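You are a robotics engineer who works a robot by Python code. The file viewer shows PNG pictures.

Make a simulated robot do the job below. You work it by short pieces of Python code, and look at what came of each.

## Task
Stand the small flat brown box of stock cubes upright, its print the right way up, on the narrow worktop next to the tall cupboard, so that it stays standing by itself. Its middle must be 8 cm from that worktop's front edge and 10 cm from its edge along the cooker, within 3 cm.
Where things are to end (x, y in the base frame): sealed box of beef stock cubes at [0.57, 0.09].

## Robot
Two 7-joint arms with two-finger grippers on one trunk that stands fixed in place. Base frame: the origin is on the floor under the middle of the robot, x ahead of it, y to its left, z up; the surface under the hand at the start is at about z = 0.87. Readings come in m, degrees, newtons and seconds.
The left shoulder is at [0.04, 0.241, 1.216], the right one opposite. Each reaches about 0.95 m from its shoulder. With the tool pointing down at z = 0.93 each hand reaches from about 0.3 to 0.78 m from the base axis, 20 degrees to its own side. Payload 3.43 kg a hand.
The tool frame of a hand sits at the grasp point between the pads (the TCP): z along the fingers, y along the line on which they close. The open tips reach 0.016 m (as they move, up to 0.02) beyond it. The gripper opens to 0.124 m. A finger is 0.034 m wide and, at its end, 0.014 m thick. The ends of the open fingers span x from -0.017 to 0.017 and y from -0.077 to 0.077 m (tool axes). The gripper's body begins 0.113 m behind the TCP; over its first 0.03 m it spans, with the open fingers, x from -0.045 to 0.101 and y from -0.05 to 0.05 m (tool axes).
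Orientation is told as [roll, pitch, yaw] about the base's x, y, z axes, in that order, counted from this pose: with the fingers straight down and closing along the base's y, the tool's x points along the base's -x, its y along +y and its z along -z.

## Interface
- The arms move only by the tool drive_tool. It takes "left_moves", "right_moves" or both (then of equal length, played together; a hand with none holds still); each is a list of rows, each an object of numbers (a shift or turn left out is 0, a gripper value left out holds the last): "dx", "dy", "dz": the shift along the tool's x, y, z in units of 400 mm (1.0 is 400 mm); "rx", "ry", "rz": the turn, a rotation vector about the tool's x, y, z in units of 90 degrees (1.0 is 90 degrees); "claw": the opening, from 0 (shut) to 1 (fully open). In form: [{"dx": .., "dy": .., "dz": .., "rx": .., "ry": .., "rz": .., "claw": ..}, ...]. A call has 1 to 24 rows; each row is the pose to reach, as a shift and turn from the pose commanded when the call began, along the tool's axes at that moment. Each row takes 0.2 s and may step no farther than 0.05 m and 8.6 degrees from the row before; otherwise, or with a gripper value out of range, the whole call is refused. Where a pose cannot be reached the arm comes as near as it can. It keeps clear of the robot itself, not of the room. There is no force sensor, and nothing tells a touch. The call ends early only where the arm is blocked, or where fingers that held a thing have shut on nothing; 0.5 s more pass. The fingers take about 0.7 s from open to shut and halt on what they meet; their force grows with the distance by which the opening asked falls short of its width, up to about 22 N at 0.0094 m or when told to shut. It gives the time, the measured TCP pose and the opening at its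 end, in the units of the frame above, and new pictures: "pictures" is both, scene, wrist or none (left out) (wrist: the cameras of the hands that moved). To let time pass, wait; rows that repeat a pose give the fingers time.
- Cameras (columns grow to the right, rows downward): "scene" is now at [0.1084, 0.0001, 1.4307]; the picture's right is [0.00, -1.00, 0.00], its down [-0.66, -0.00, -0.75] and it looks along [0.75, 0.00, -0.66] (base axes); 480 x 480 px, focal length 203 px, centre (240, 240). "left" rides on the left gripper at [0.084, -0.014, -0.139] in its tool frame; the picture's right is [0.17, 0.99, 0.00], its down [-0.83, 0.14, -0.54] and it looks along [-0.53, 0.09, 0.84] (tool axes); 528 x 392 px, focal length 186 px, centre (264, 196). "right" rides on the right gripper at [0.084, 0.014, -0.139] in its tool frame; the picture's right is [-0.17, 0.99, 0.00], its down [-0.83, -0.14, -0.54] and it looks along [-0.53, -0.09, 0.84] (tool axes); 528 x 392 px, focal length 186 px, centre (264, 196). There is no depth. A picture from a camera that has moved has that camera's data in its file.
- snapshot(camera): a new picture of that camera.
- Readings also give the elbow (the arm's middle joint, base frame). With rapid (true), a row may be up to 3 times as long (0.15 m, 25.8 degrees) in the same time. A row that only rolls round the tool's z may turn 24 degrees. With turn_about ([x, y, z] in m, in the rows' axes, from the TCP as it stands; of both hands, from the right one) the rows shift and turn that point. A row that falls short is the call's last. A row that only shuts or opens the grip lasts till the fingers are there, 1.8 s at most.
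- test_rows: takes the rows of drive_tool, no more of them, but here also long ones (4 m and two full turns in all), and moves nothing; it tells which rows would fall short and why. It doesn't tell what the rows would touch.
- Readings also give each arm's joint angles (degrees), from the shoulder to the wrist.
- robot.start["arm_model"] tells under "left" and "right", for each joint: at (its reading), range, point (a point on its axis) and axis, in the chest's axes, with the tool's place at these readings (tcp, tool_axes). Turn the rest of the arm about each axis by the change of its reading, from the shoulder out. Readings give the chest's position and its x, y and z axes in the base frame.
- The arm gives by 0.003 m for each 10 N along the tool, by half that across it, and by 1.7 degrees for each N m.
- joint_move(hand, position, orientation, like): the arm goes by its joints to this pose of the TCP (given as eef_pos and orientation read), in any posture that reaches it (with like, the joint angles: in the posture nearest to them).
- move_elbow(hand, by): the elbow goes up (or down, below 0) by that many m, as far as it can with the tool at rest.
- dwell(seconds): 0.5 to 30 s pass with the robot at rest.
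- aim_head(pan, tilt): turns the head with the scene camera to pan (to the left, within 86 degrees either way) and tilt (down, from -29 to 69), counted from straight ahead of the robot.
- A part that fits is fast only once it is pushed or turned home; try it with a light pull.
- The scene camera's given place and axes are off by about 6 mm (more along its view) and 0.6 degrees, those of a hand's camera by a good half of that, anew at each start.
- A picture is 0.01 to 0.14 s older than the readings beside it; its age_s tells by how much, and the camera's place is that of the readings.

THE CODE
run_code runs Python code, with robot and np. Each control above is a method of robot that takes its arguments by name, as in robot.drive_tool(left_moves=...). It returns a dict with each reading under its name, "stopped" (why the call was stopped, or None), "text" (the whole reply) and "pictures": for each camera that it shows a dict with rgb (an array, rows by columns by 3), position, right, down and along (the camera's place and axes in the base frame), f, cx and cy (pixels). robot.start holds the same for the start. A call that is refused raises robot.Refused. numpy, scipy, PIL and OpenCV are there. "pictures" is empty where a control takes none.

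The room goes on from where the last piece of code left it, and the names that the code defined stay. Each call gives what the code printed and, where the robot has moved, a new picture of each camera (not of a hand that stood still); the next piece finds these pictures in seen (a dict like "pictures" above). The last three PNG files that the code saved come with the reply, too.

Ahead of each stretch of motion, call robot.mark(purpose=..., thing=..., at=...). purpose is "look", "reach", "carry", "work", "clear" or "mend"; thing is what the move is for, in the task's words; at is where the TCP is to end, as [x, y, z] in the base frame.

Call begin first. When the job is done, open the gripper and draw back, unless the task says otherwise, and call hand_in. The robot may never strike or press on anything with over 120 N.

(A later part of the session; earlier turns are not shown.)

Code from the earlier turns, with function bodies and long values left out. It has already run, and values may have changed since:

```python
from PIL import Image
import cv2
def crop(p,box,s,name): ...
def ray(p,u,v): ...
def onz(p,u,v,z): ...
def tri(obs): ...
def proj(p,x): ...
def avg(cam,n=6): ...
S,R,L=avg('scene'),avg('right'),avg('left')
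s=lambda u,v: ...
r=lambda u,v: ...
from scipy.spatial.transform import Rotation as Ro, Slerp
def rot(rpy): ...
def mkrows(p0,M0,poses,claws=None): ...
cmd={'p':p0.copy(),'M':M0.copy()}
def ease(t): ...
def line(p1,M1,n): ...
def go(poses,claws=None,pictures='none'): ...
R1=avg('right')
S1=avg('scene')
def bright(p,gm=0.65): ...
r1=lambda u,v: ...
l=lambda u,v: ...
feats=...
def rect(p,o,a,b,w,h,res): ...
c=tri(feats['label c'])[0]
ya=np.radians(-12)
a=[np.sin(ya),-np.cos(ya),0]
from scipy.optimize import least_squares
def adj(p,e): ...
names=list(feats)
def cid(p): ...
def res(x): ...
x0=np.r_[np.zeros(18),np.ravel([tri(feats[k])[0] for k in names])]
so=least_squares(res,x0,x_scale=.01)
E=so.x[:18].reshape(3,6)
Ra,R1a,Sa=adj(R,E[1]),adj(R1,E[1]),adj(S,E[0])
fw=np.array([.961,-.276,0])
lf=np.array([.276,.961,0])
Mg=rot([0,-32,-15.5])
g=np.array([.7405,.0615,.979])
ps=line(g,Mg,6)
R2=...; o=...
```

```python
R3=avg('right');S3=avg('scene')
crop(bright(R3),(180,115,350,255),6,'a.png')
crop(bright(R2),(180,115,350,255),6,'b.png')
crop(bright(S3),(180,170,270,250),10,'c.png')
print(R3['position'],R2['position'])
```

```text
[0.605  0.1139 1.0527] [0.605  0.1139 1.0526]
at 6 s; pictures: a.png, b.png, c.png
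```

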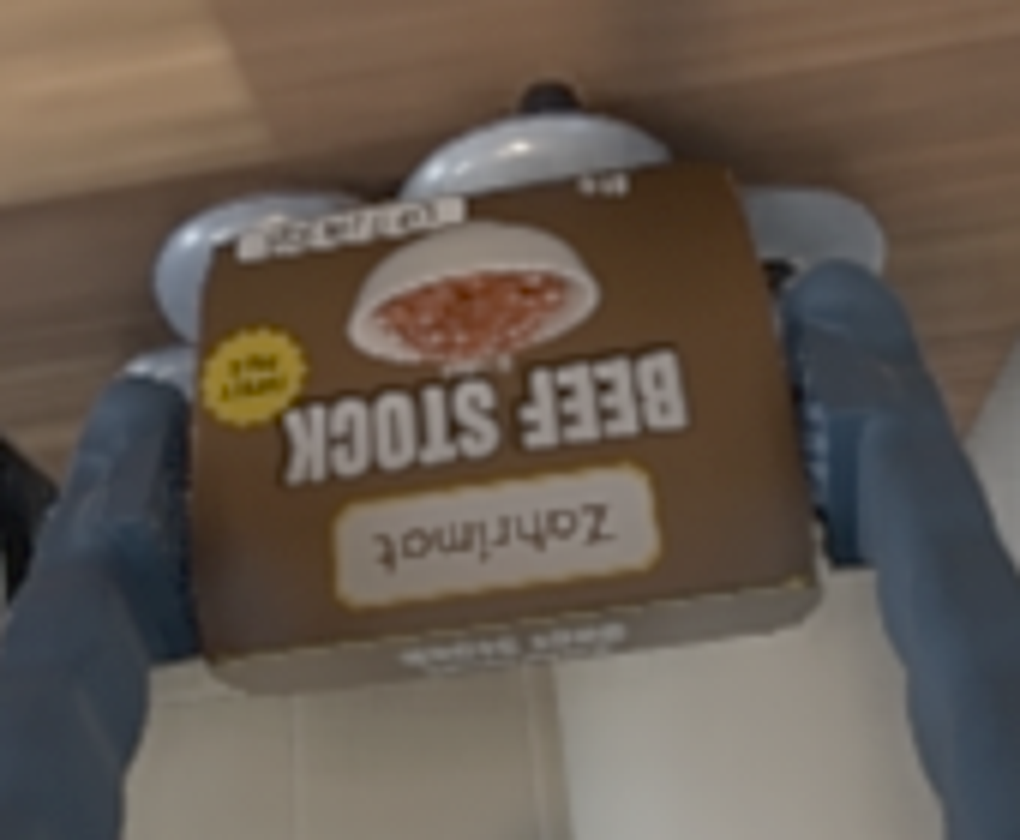

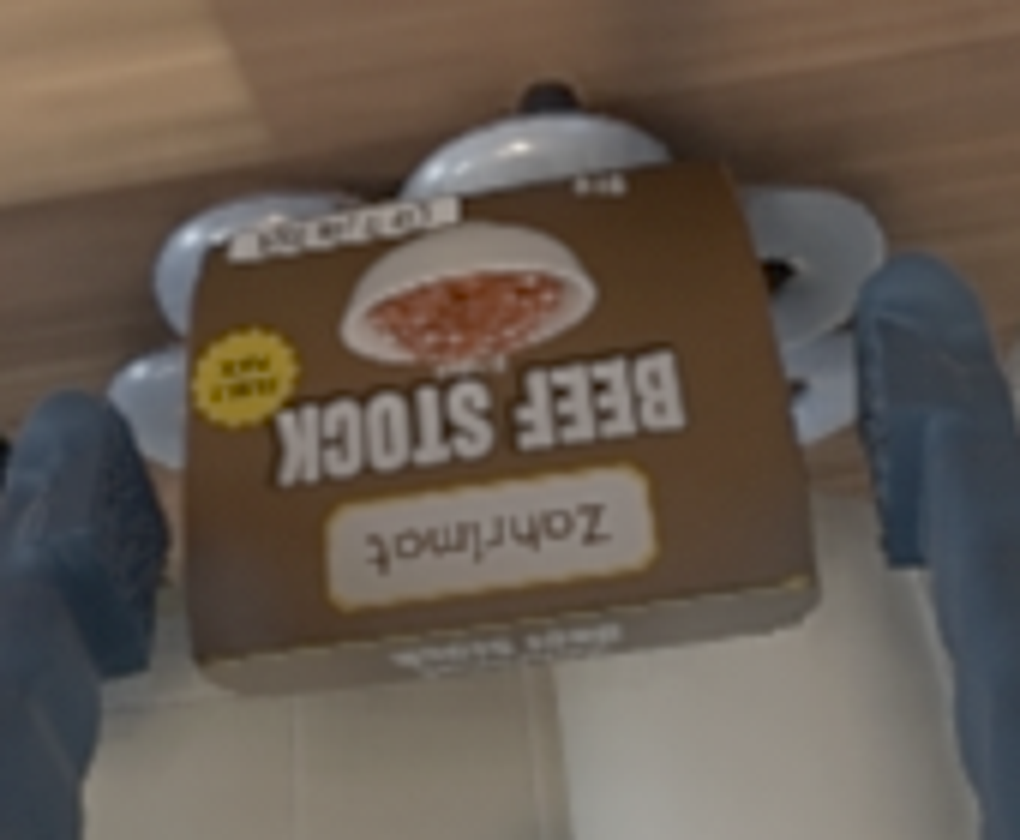

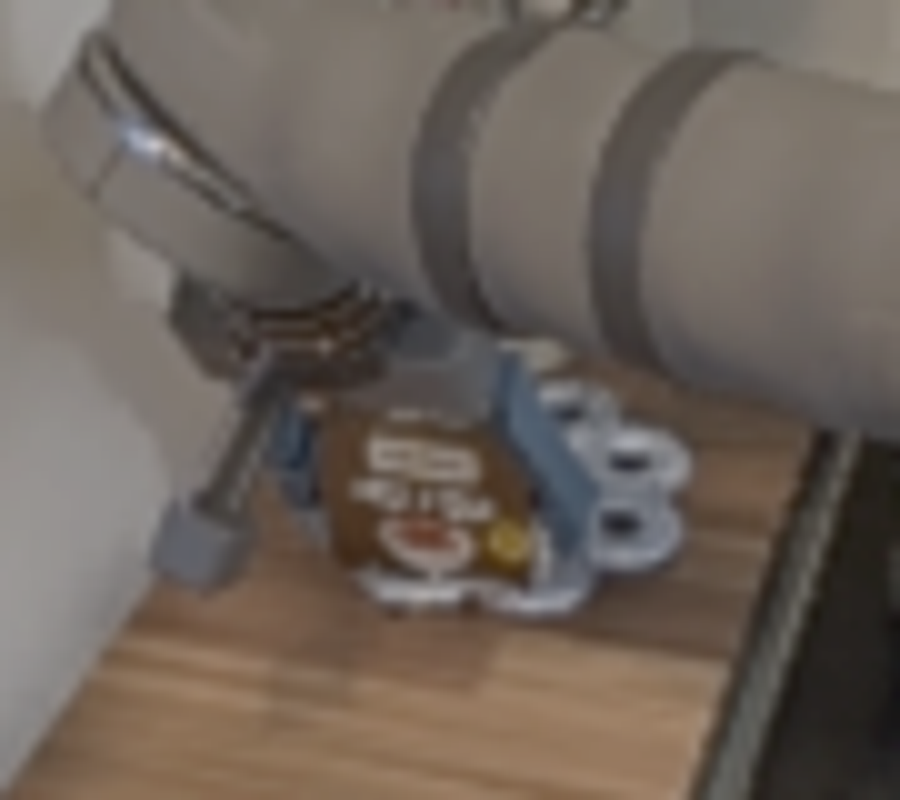

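```python
r2=lambda u,v:(R2,180+u/6,115+v/6)
feats.pop('plank',None)
for k,uv in {'yellow':(247,377),'label c':(492,538),'bowl':(468,315),'BR':(205,252),'BL':(722,160),'TR':(197,665),'TL':(818,580),'foot':(547,97)}.items():
    feats[k].append(r2(*uv))
feats['plank']=[r1(280,146),r2(277,160),r(468,138)]
names=list(feats)
x0=np.r_[np.zeros(18),np.ravel([tri(feats[k])[0] for k in names])]
so=least_squares(res,x0,x_scale=.01,loss='soft_l1');E=so.x[:18].reshape(3,6);print(so.cost,E.round(4))
for k,v in zip(names,so.x[18:].reshape(-1,3)):print(k,v.round(4))
Ra,R1a,R2a,Sa=adj(R,E[1]),adj(R1,E[1]),adj(R2,E[1]),adj(S,E[0])
for z in np.arange(.909,.935,.002):
    ims=[cv2.GaussianBlur(rect(p,[.675,.02,z],-lf,-fw,80,80,.001).astype('f4').mean(2),(0,0),1.2) for p in (Ra,R1a,R2a,Sa)]
    ims=[i-cv2.GaussianBlur(i,(0,0),12) for i in ims]
    print(round(z,3),np.corrcoef([i.ravel() for i in ims])[2].round(3))
for yaw in(-15.5,-10):
    Mp=rot([0,-32,yaw]);pl=np.array([.567,.09,.96])
    print(yaw,robot.test_rows(right_moves=mkrows(cmd['p'],cmd['M'],[(g+[-.015,0,.025],Mg),(pl+[0,0,.03],Mp),(pl,Mp),(pl+[-.02,.005,.04],Mp),(pl+[-.04,.0,.14],Mp)]))['text'])
```

```text
17.812309412474626 [[ 0.0004  0.0018 -0.0018 -0.0032  0.0028  0.0032]
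 [ 0.0012  0.0005 -0.0001  0.0026 -0.002   0.0057]
 [-0.001  -0.0006  0.0002  0.0022 -0.001   0.001 ]]
yellow [0.7232 0.0304 0.964 ]
label c [0.7325 0.0631 0.9949]
label TL [0.7373 0.0835 1.003 ]
label BR [0.724  0.0425 0.99  ]
bowl [0.7318 0.063  0.9595]
toptext [0.7423 0.0599 1.0089]
BR [0.7212 0.0236 0.9398]
TR [0.7248 0.0209 1.0054]
TL [0.749  0.1021 1.0049]
BL [0.7444 0.1024 0.9376]
foot [0.7351 0.0788 0.9212]
handle [0.7698 0.025  1.0478]
FR [0.4626 0.0149 0.9156]
FL [0.5269 0.2457 0.9156]
plank [0.7315 0.0304 0.9157]
0.909 [0.378 0.942 1.    0.063]
0.911 [0.514 0.955 1.    0.267]
0.913 [0.66  0.965 1.    0.524]
0.915 [0.774 0.968 1.    0.744]
0.917 [0.855 0.966 1.    0.857]
0.919 [0.912 0.961 1.    0.897]
0.921 [0.927 0.949 1.    0.892]
0.923 [0.89  0.929 1.    0.84 ]
0.925 [0.795 0.901 1.    0.757]
0.927 [0.687 0.861 1.    0.738]
0.929 [0.672 0.87  1.    0.77 ]
0.931 [0.724 0.89  1.    0.739]
0.933 [0.703 0.854 1.    0.623]
0.935 [0.643 0.791 1.    0.508]
-15.5 every row is in reach
-10 every row is in reach
at 6 s; pictures: scene
```

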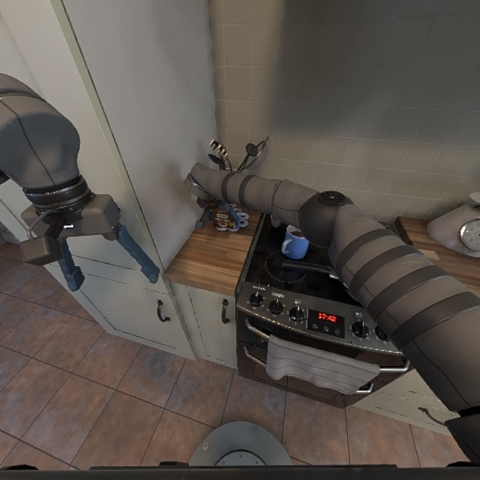

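```python
pl=np.array([.566,.0895,.958])
robot.mark(purpose='carry',thing='box of stock cubes',at=pl.tolist())
def bez(P,n):
    P=np.array(P);out=[]
    for i in range(n):
        t=ease((i+1)/n);Q=P.copy()
        while len(Q)>1:Q=Q[:-1]*(1-t)+Q[1:]*t
        out.append(Q[0])
    return out
pts=bez([g,g+[-.008,.002,.045],pl+[.005,0,.065],pl+[0,0,.010]],12)
print(np.round(pts,3))
o=go([(p,Mg) for p in pts])
R4=avg('right');S4=avg('scene')
crop(bright(R4),(180,115,350,255),6,'a.png')
crop(bright(S4),(150,190,270,310),8,'b.png')
```

```text
[[0.74  0.062 0.982]
 [0.736 0.062 0.988]
 [0.727 0.064 0.997]
 [0.709 0.067 1.005]
 [0.683 0.071 1.01 ]
 [0.652 0.076 1.011]
 [0.622 0.081 1.008]
 [0.596 0.085 1.   ]
 [0.579 0.088 0.99 ]
 [0.57  0.089 0.979]
 [0.566 0.089 0.971]
 [0.566 0.09  0.968]]
time: 8.7
left_eef_pos: [0.3435, 0.2344, 1.1289]
left_orientation: [-0.1, 0.1, 6.6]
left_opening: 0.1237
left_joint angles: [101.7, 58.5, -71.9, 132.1, -115.8, 134.5, -145.2]
left_elbow: [0.2503, 0.5397, 1.2676]
right_eef_pos: [0.5652, 0.0904, 0.969]
right_orientation: [-0.2, -32.1, -15.3]
right_opening: 0.0915
right_joint angles: [98.7, -2.6, -105.9, 88.8, -143.1, 101.2, -101.1]
right_elbow: [0.4023, -0.1941, 1.2637]
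right joints allow a turn about the tool's z of: [280.0, -80.0]
chest position: [0.0002, 0.0006, 1.2151]
chest axes: [[1.0, 0.0, 0.0], [0.0, 1.0, 0.0], [0.0, 0.0, 1.0]]
head pan, tilt: [0.1, 41.3]
at 9 s; pictures: scene, right, a.png, b.png
```

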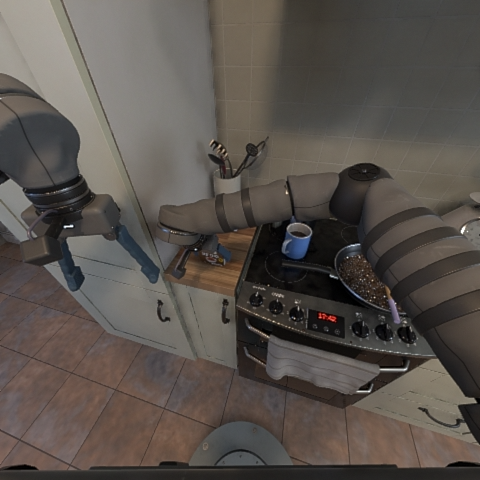

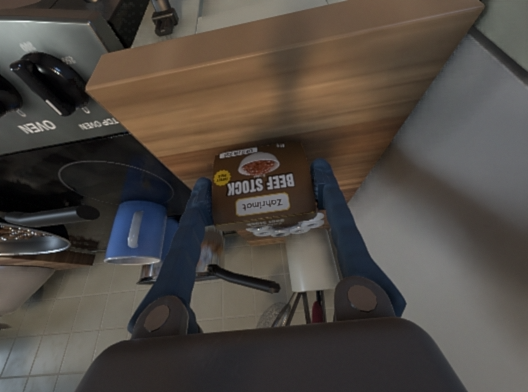

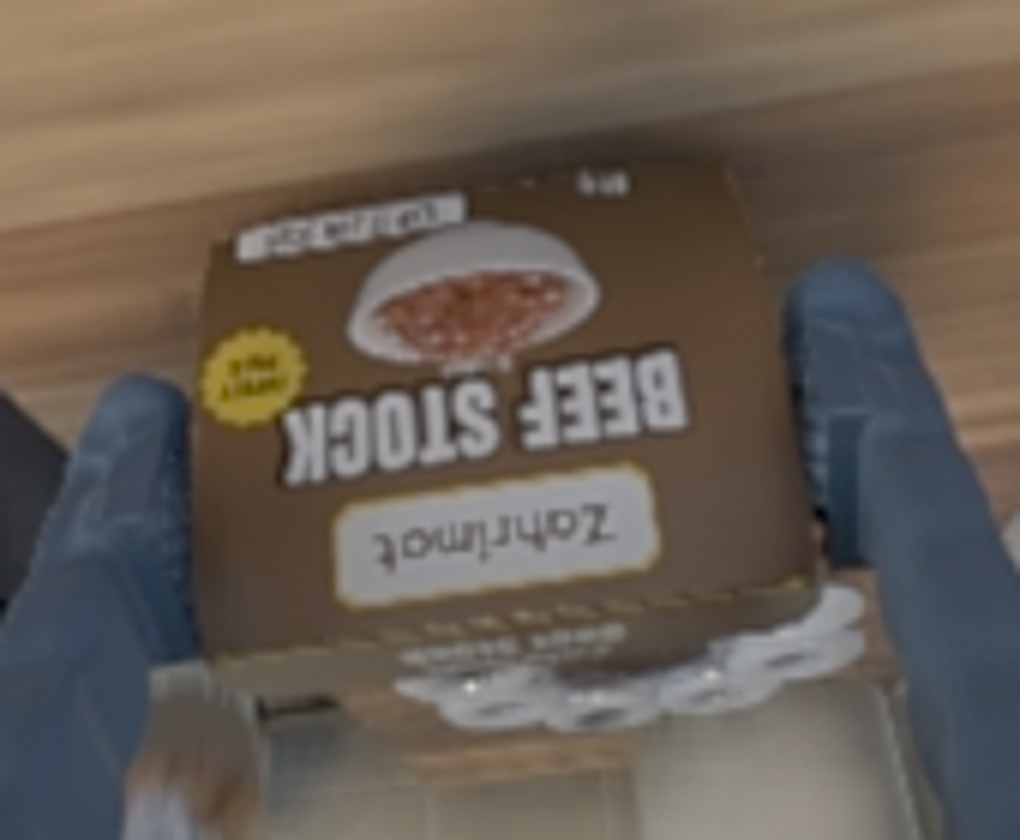

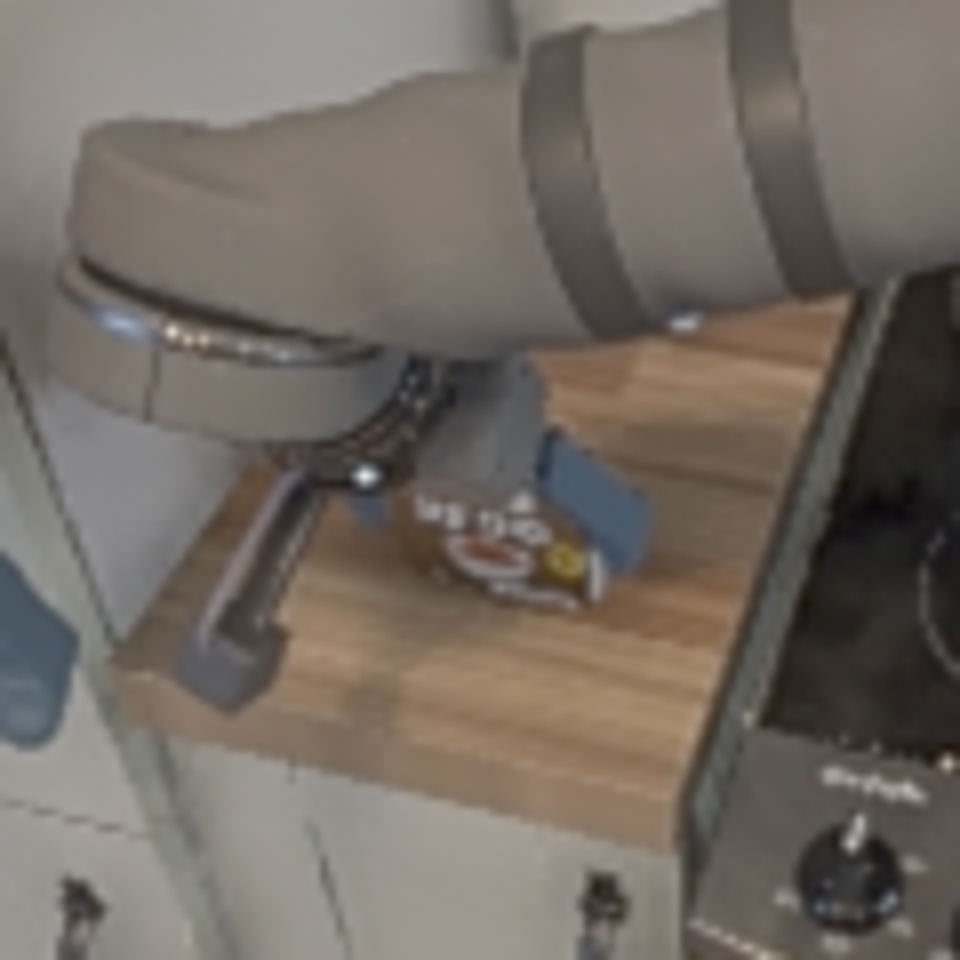

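```python
crop(bright(R4),(70,40,140,110),10,'a.png')
crop(bright(R4),(450,0,520,50),10,'b.png')
feats['FR']=feats['FR'][:3]+[(R4,85.5,90.5)]
feats['FL']=feats['FL'][:3]+[(R4,485,7)]
x0=np.r_[np.zeros(18),np.ravel([tri(feats[k])[0] for k in names])]
so=least_squares(res,x0,x_scale=.01,loss='soft_l1');E=so.x[:18].reshape(3,6);print(so.cost,E.round(4))
X=dict(zip(names,so.x[18:].reshape(-1,3)))
for k,v in X.items():print(k,v.round(4))
print(tri(feats['FR']),tri(feats['FL']))
Ra,R4a,La,Sa=adj(R,E[1]),adj(R4,E[1]),adj(L,E[2]),adj(S,E[0])
for z in np.arange(.909,.929,.002):
    ims=[cv2.GaussianBlur(rect(p,[.545,.165,z],-lf,-fw,60,60,.001).astype('f4').mean(2),(0,0),1.2) for p in (Ra,La,R4a,Sa)]
    ims=[i-cv2.GaussianBlur(i,(0,0),8) for i in ims]
    print(round(z,3),np.corrcoef([i.ravel() for i in ims])[2].round(3))
```

```text
18.968843606342773 [[ 0.0001  0.0021 -0.0021 -0.0035  0.002   0.004 ]
 [ 0.0016 -0.0001 -0.      0.0029 -0.0007  0.0066]
 [-0.0008 -0.0008 -0.      0.0034 -0.0002 -0.0001]]
yellow [0.7229 0.0313 0.9636]
label c [0.7322 0.0639 0.9945]
label TL [0.7369 0.0843 1.0027]
label BR [0.7237 0.0434 0.9896]
bowl [0.7314 0.0639 0.9593]
toptext [0.742  0.0607 1.0086]
BR [0.721  0.0245 0.9394]
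TR [0.7247 0.0217 1.0049]
TL [0.7488 0.1027 1.0044]
BL [0.744  0.1032 0.9374]
foot [0.7346 0.0797 0.9211]
handle [0.7696 0.0258 1.0473]
FR [0.4601 0.0156 0.9176]
FL [0.5251 0.2463 0.9175]
plank [0.7293 0.0326 0.9177]
(array([0.4619, 0.0151, 0.9191]), [array([0.1, 1. ]), array([-1.7, -0.9]), array([1.1, 0.9]), array([4.9, 2.1])]) (array([0.5302, 0.2494, 0.9111]), [array([-0.8,  1.4]), array([-0.9,  0.6]), array([-0. ,  0.6]), array([-0.8,  2.8])])
0.909 [0.083 0.665 1.    0.576]
0.911 [0.209 0.706 1.    0.636]
0.913 [0.384 0.716 1.    0.661]
0.915 [0.576 0.734 1.    0.693]
0.917 [0.733 0.765 1.    0.724]
0.919 [0.821 0.805 1.    0.769]
0.921 [0.828 0.865 1.    0.821]
0.923 [0.741 0.876 1.    0.836]
0.925 [0.589 0.86  1.    0.817]
0.927 [0.446 0.843 1.    0.785]
0.929 [0.327 0.822 1.    0.747]
at 9 s; pictures: a.png, b.png
```

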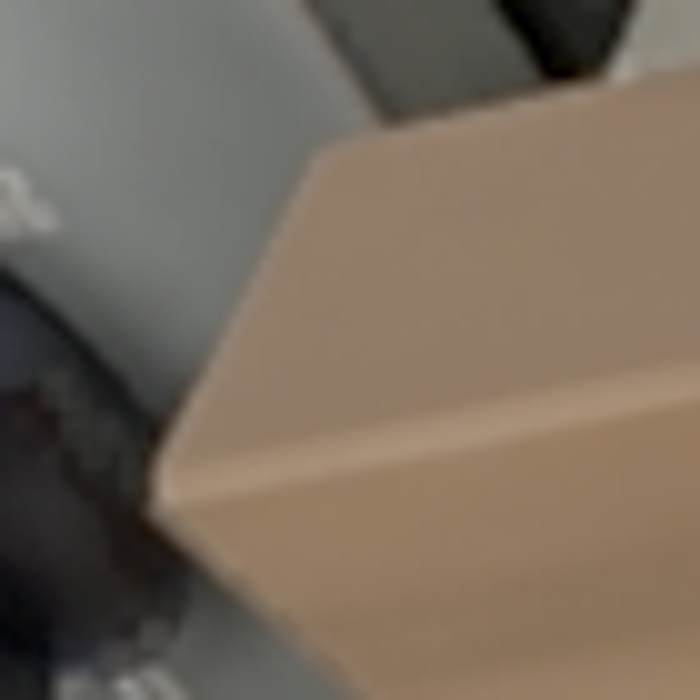

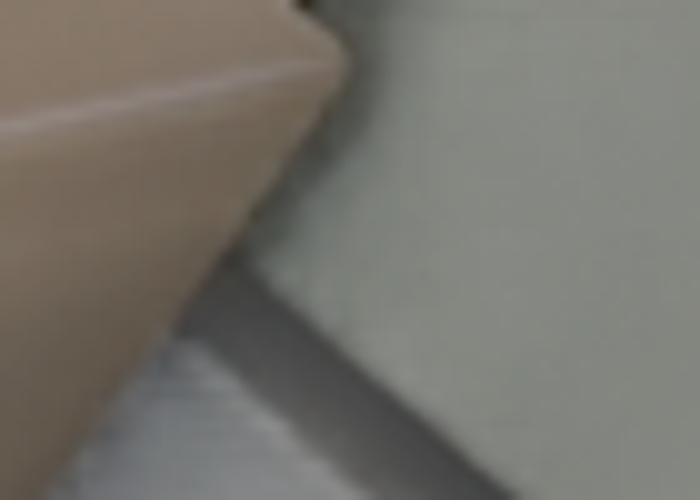

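```python
pl=np.array([.566,.0895,.958])
robot.mark(purpose='carry',thing='box of stock cubes',at=pl.tolist())
o=go(line(pl,Mg,3))
R5=avg('right');S5=avg('scene')
crop(bright(R5),(180,115,350,255),6,'a.png')
crop(bright(S5),(150,190,270,310),8,'b.png')
def shift(A,B,box):
    x0,y0,x1,y1=box
    a=A['rgb'][y0:y1,x0:x1].mean(2).astype('f4');b=B['rgb'][y0:y1,x0:x1].mean(2).astype('f4')
    return cv2.findTransformECC(a,b,np.eye(2,3,dtype='f4'),cv2.MOTION_TRANSLATION)
print(shift(R4,R5,(225,150,300,180)),shift(R4,R5,(225,185,300,218)))
```

```text
time: 9.5
left_eef_pos: [0.3431, 0.2342, 1.1291]
left_orientation: [-0.1, 0.0, 6.6]
left_opening: 0.1237
left_joint angles: [101.7, 58.5, -71.9, 132.1, -115.8, 134.5, -145.2]
left_elbow: [0.2503, 0.5397, 1.2676]
right_eef_pos: [0.5644, 0.0912, 0.9643]
right_orientation: [-0.2, -32.2, -15.3]
right_opening: 0.0915
right_joint angles: [98.3, -2.7, -106.2, 88.5, -143.4, 100.9, -100.8]
right_elbow: [0.4003, -0.1937, 1.2589]
right joints allow a turn about the tool's z of: [280.0, -90.0]
chest position: [-0.0002, 0.0004, 1.2151]
chest axes: [[1.0, -0.0001, 0.0004], [0.0001, 1.0, 0.0002], [-0.0004, -0.0002, 1.0]]
head pan, tilt: [0.1, 41.3]
(0.9969795421980749, array([[ 1.        ,  0.        , -0.01619782],
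       [ 0.        ,  1.        , -0.05606292]], dtype=float32)) (0.9998958868269769, array([[ 1.000000e+00,  0.000000e+00, -1.265646e-02],
       [ 0.000000e+00,  1.000000e+00, -9.829797e-04]], dtype=float32))
at 9 s; pictures: scene, right, a.png, b.png
```

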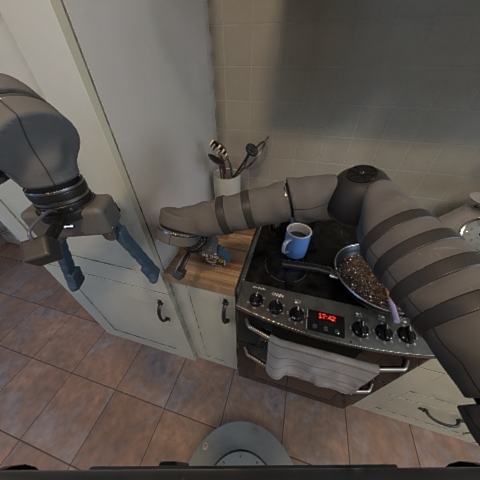

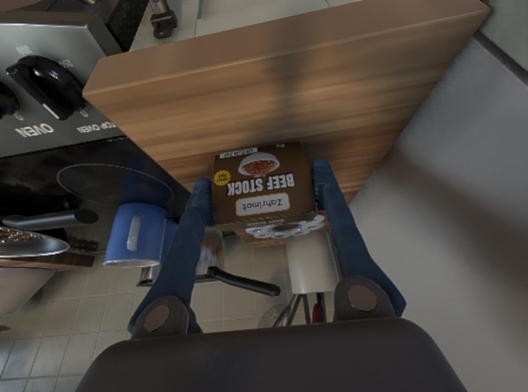

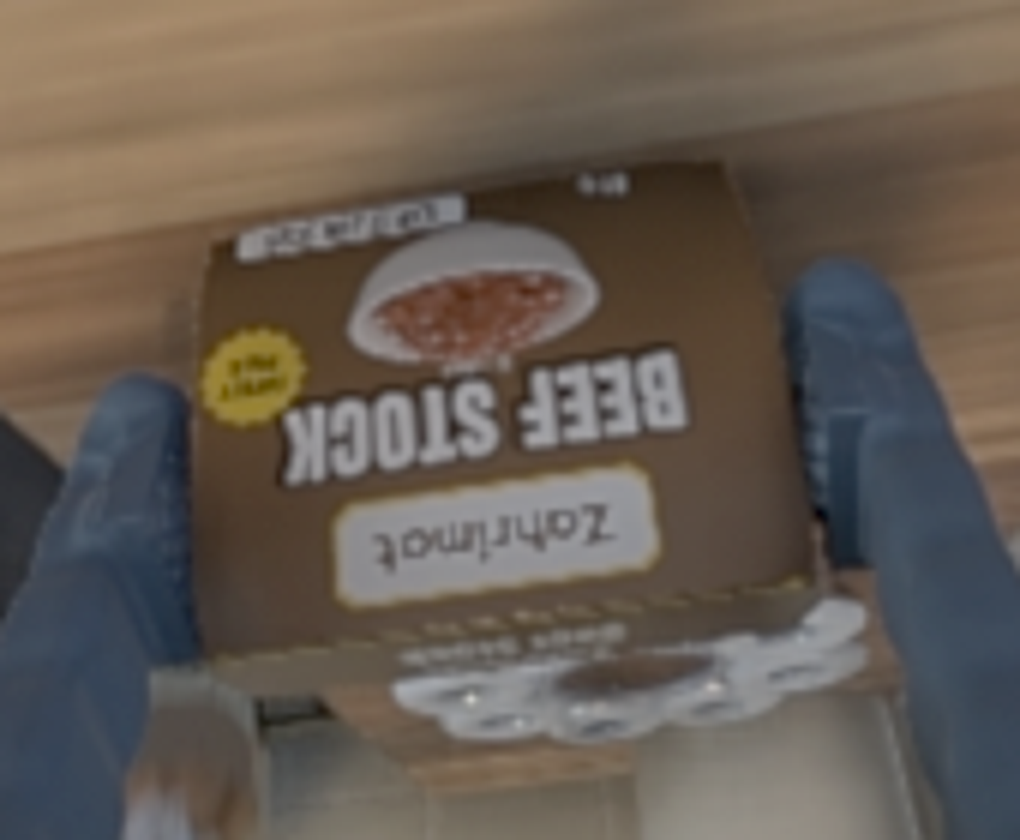

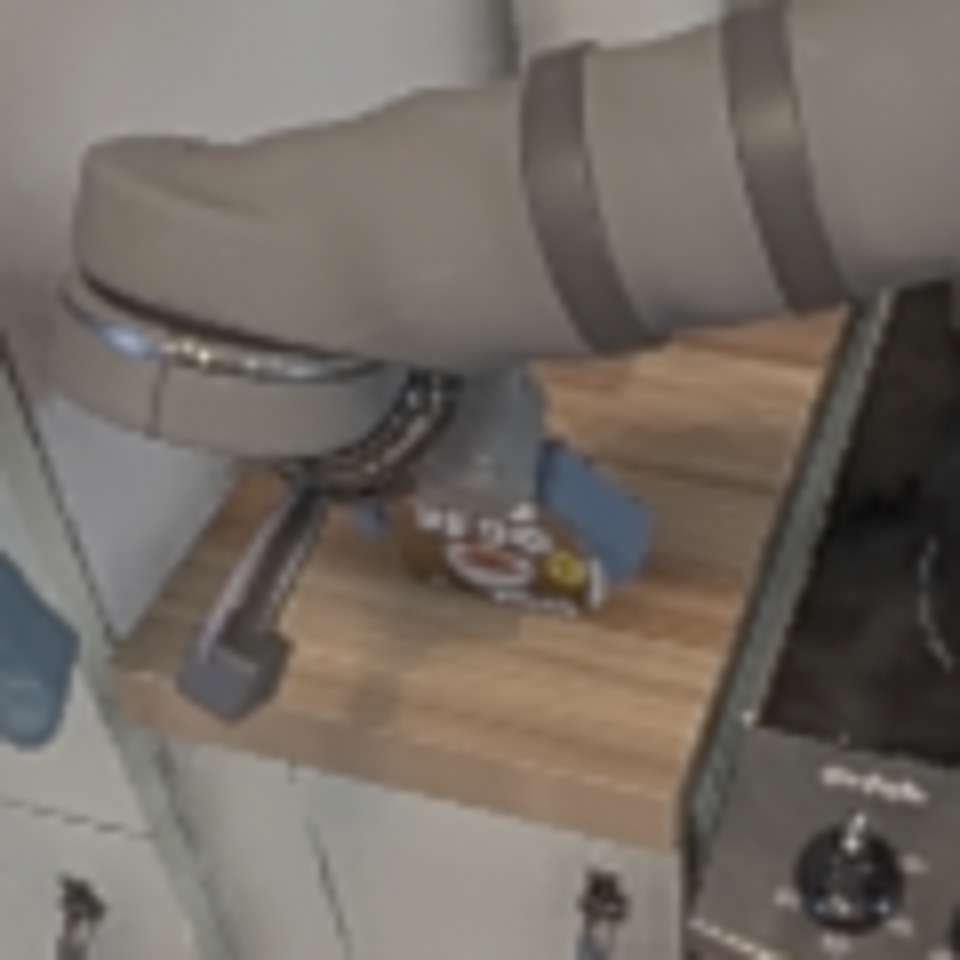

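```python
rest=pl+[0,0,.005]
end=rest-.04*fw+[0,0,.14]
robot.mark(purpose='clear',thing='box of stock cubes',at=end.tolist())
print(robot.test_rows(right_moves=mkrows(cmd['p'],cmd['M'],[(rest,Mg),(end,Mg)]))['text'])
o=go([(rest,Mg),(rest,Mg)],[.8,1])
if o and o['right_opening']>.115:
    o=go(line(end,Mg,7))
R6=avg('right');S6=avg('scene')
crop(bright(R6),(120,0,420,200),3,'a.png')
crop(bright(S6),(150,190,270,310),8,'b.png')
```

```text
every row is in reach
time: 10.3
left_eef_pos: [0.3435, 0.2345, 1.1289]
left_orientation: [-0.1, 0.1, 6.6]
left_opening: 0.1237
left_joint angles: [101.7, 58.5, -71.9, 132.1, -115.8, 134.5, -145.2]
left_elbow: [0.2503, 0.5397, 1.2676]
right_eef_pos: [0.5653, 0.0907, 0.9635]
right_orientation: [0.2, -32.1, -15.4]
right_opening: 0.1234
right_joint angles: [98.2, -2.5, -106.2, 88.9, -143.4, 100.6, -100.4]
right_elbow: [0.4028, -0.1978, 1.2593]
right joints allow a turn about the tool's z of: [280.0, -90.0]
chest position: [0.0002, 0.0006, 1.2151]
chest axes: [[1.0, 0.0, 0.0], [0.0, 1.0, 0.0], [0.0, 0.0, 1.0]]
head pan, tilt: [0.1, 41.3]
time: 12.2
left_eef_pos: [0.3434, 0.2345, 1.1289]
left_orientation: [-0.1, 0.1, 6.6]
left_opening: 0.1237
left_joint angles: [101.7, 58.5, -71.9, 132.1, -115.8, 134.5, -145.2]
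left_elbow: [0.2503, 0.5397, 1.2676]
right_eef_pos: [0.5249, 0.1018, 1.1038]
right_orientation: [0.1, -32.1, -15.4]
right_opening: 0.1234
right_joint angles: [113.1, -2.4, -98.4, 92.2, -133.1, 109.9, -106.6]
right_elbow: [0.3766, -0.1936, 1.3541]
right joints allow a turn about the tool's z of: [290.0, -70.0]
chest position: [0.0002, 0.0006, 1.2151]
chest axes: [[1.0, 0.0, 0.0], [0.0, 1.0, 0.0], [0.0, 0.0, 1.0]]
head pan, tilt: [0.1, 41.3]
at 12 s; pictures: scene, right, a.png, b.png
```

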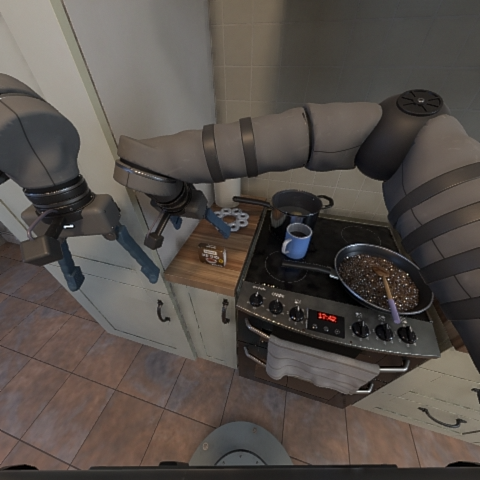

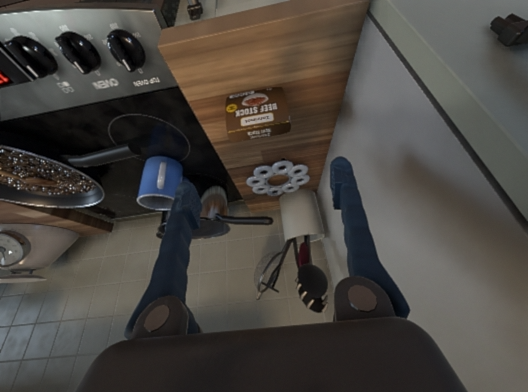

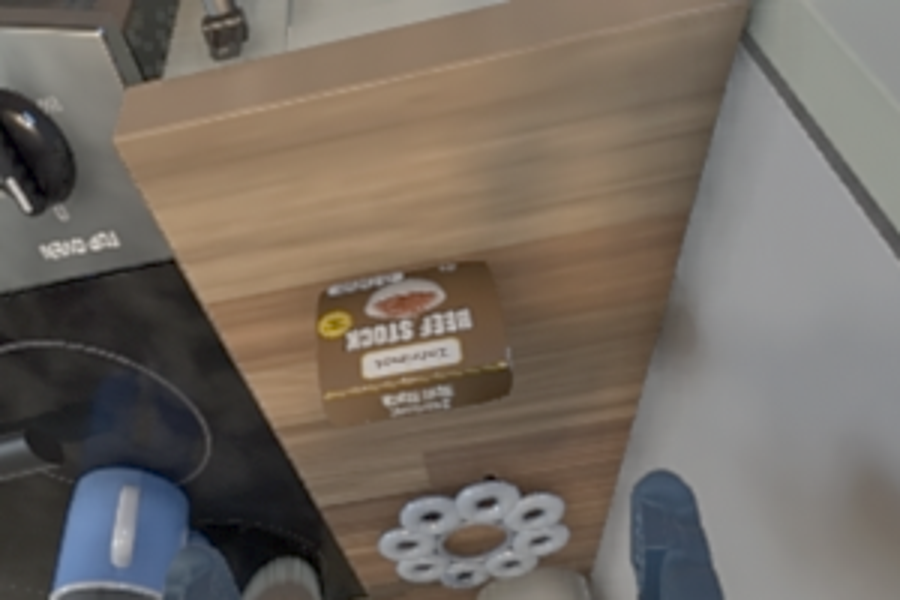

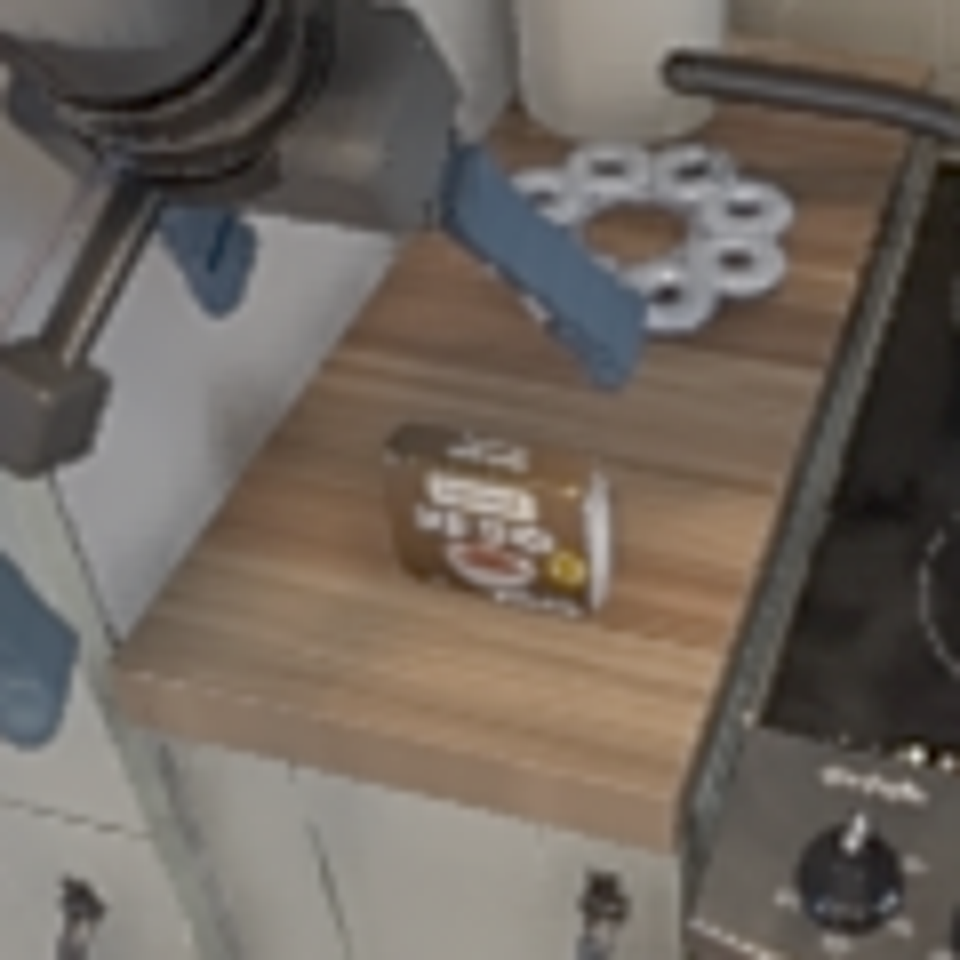

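```python
R6a=adj(R6,E[1]);q=lambda u,v,z=.921:onz(R6a,120+u/3,v/3,z)
FR,FL,BK=q(115,138),q(735,3),q(340,540)
e1=(FL-FR)/np.linalg.norm(FL-FR);e2=(BK-FR)/np.linalg.norm(BK-FR)
mid=(q(322,285)+q(486,260))/2+.011*e2
top=tri([(R6a,120+418/3,400/3),(adj(S6,E[0]),150+490/8,190+452/8)])
print(mid,top)
for m in(mid,top[0]):print('front',abs(np.cross(e1,m-FR)[2]),'cooker side',abs(np.cross(e2,m-FR)[2]))
```

```text
[0.56762743 0.09042135 0.921     ] (array([0.5686, 0.0894, 0.9922]), [array([0.1, 0.5]), array([-0. ,  0.2])])
front 0.08539011049906584 cooker side 0.09751471135930073
front 0.08660682063356333 cooker side 0.09680261705083204
at 12 s; pictures: none, as the robot has not moved
```

Request:
hand_in()

```text
Handed in.
```

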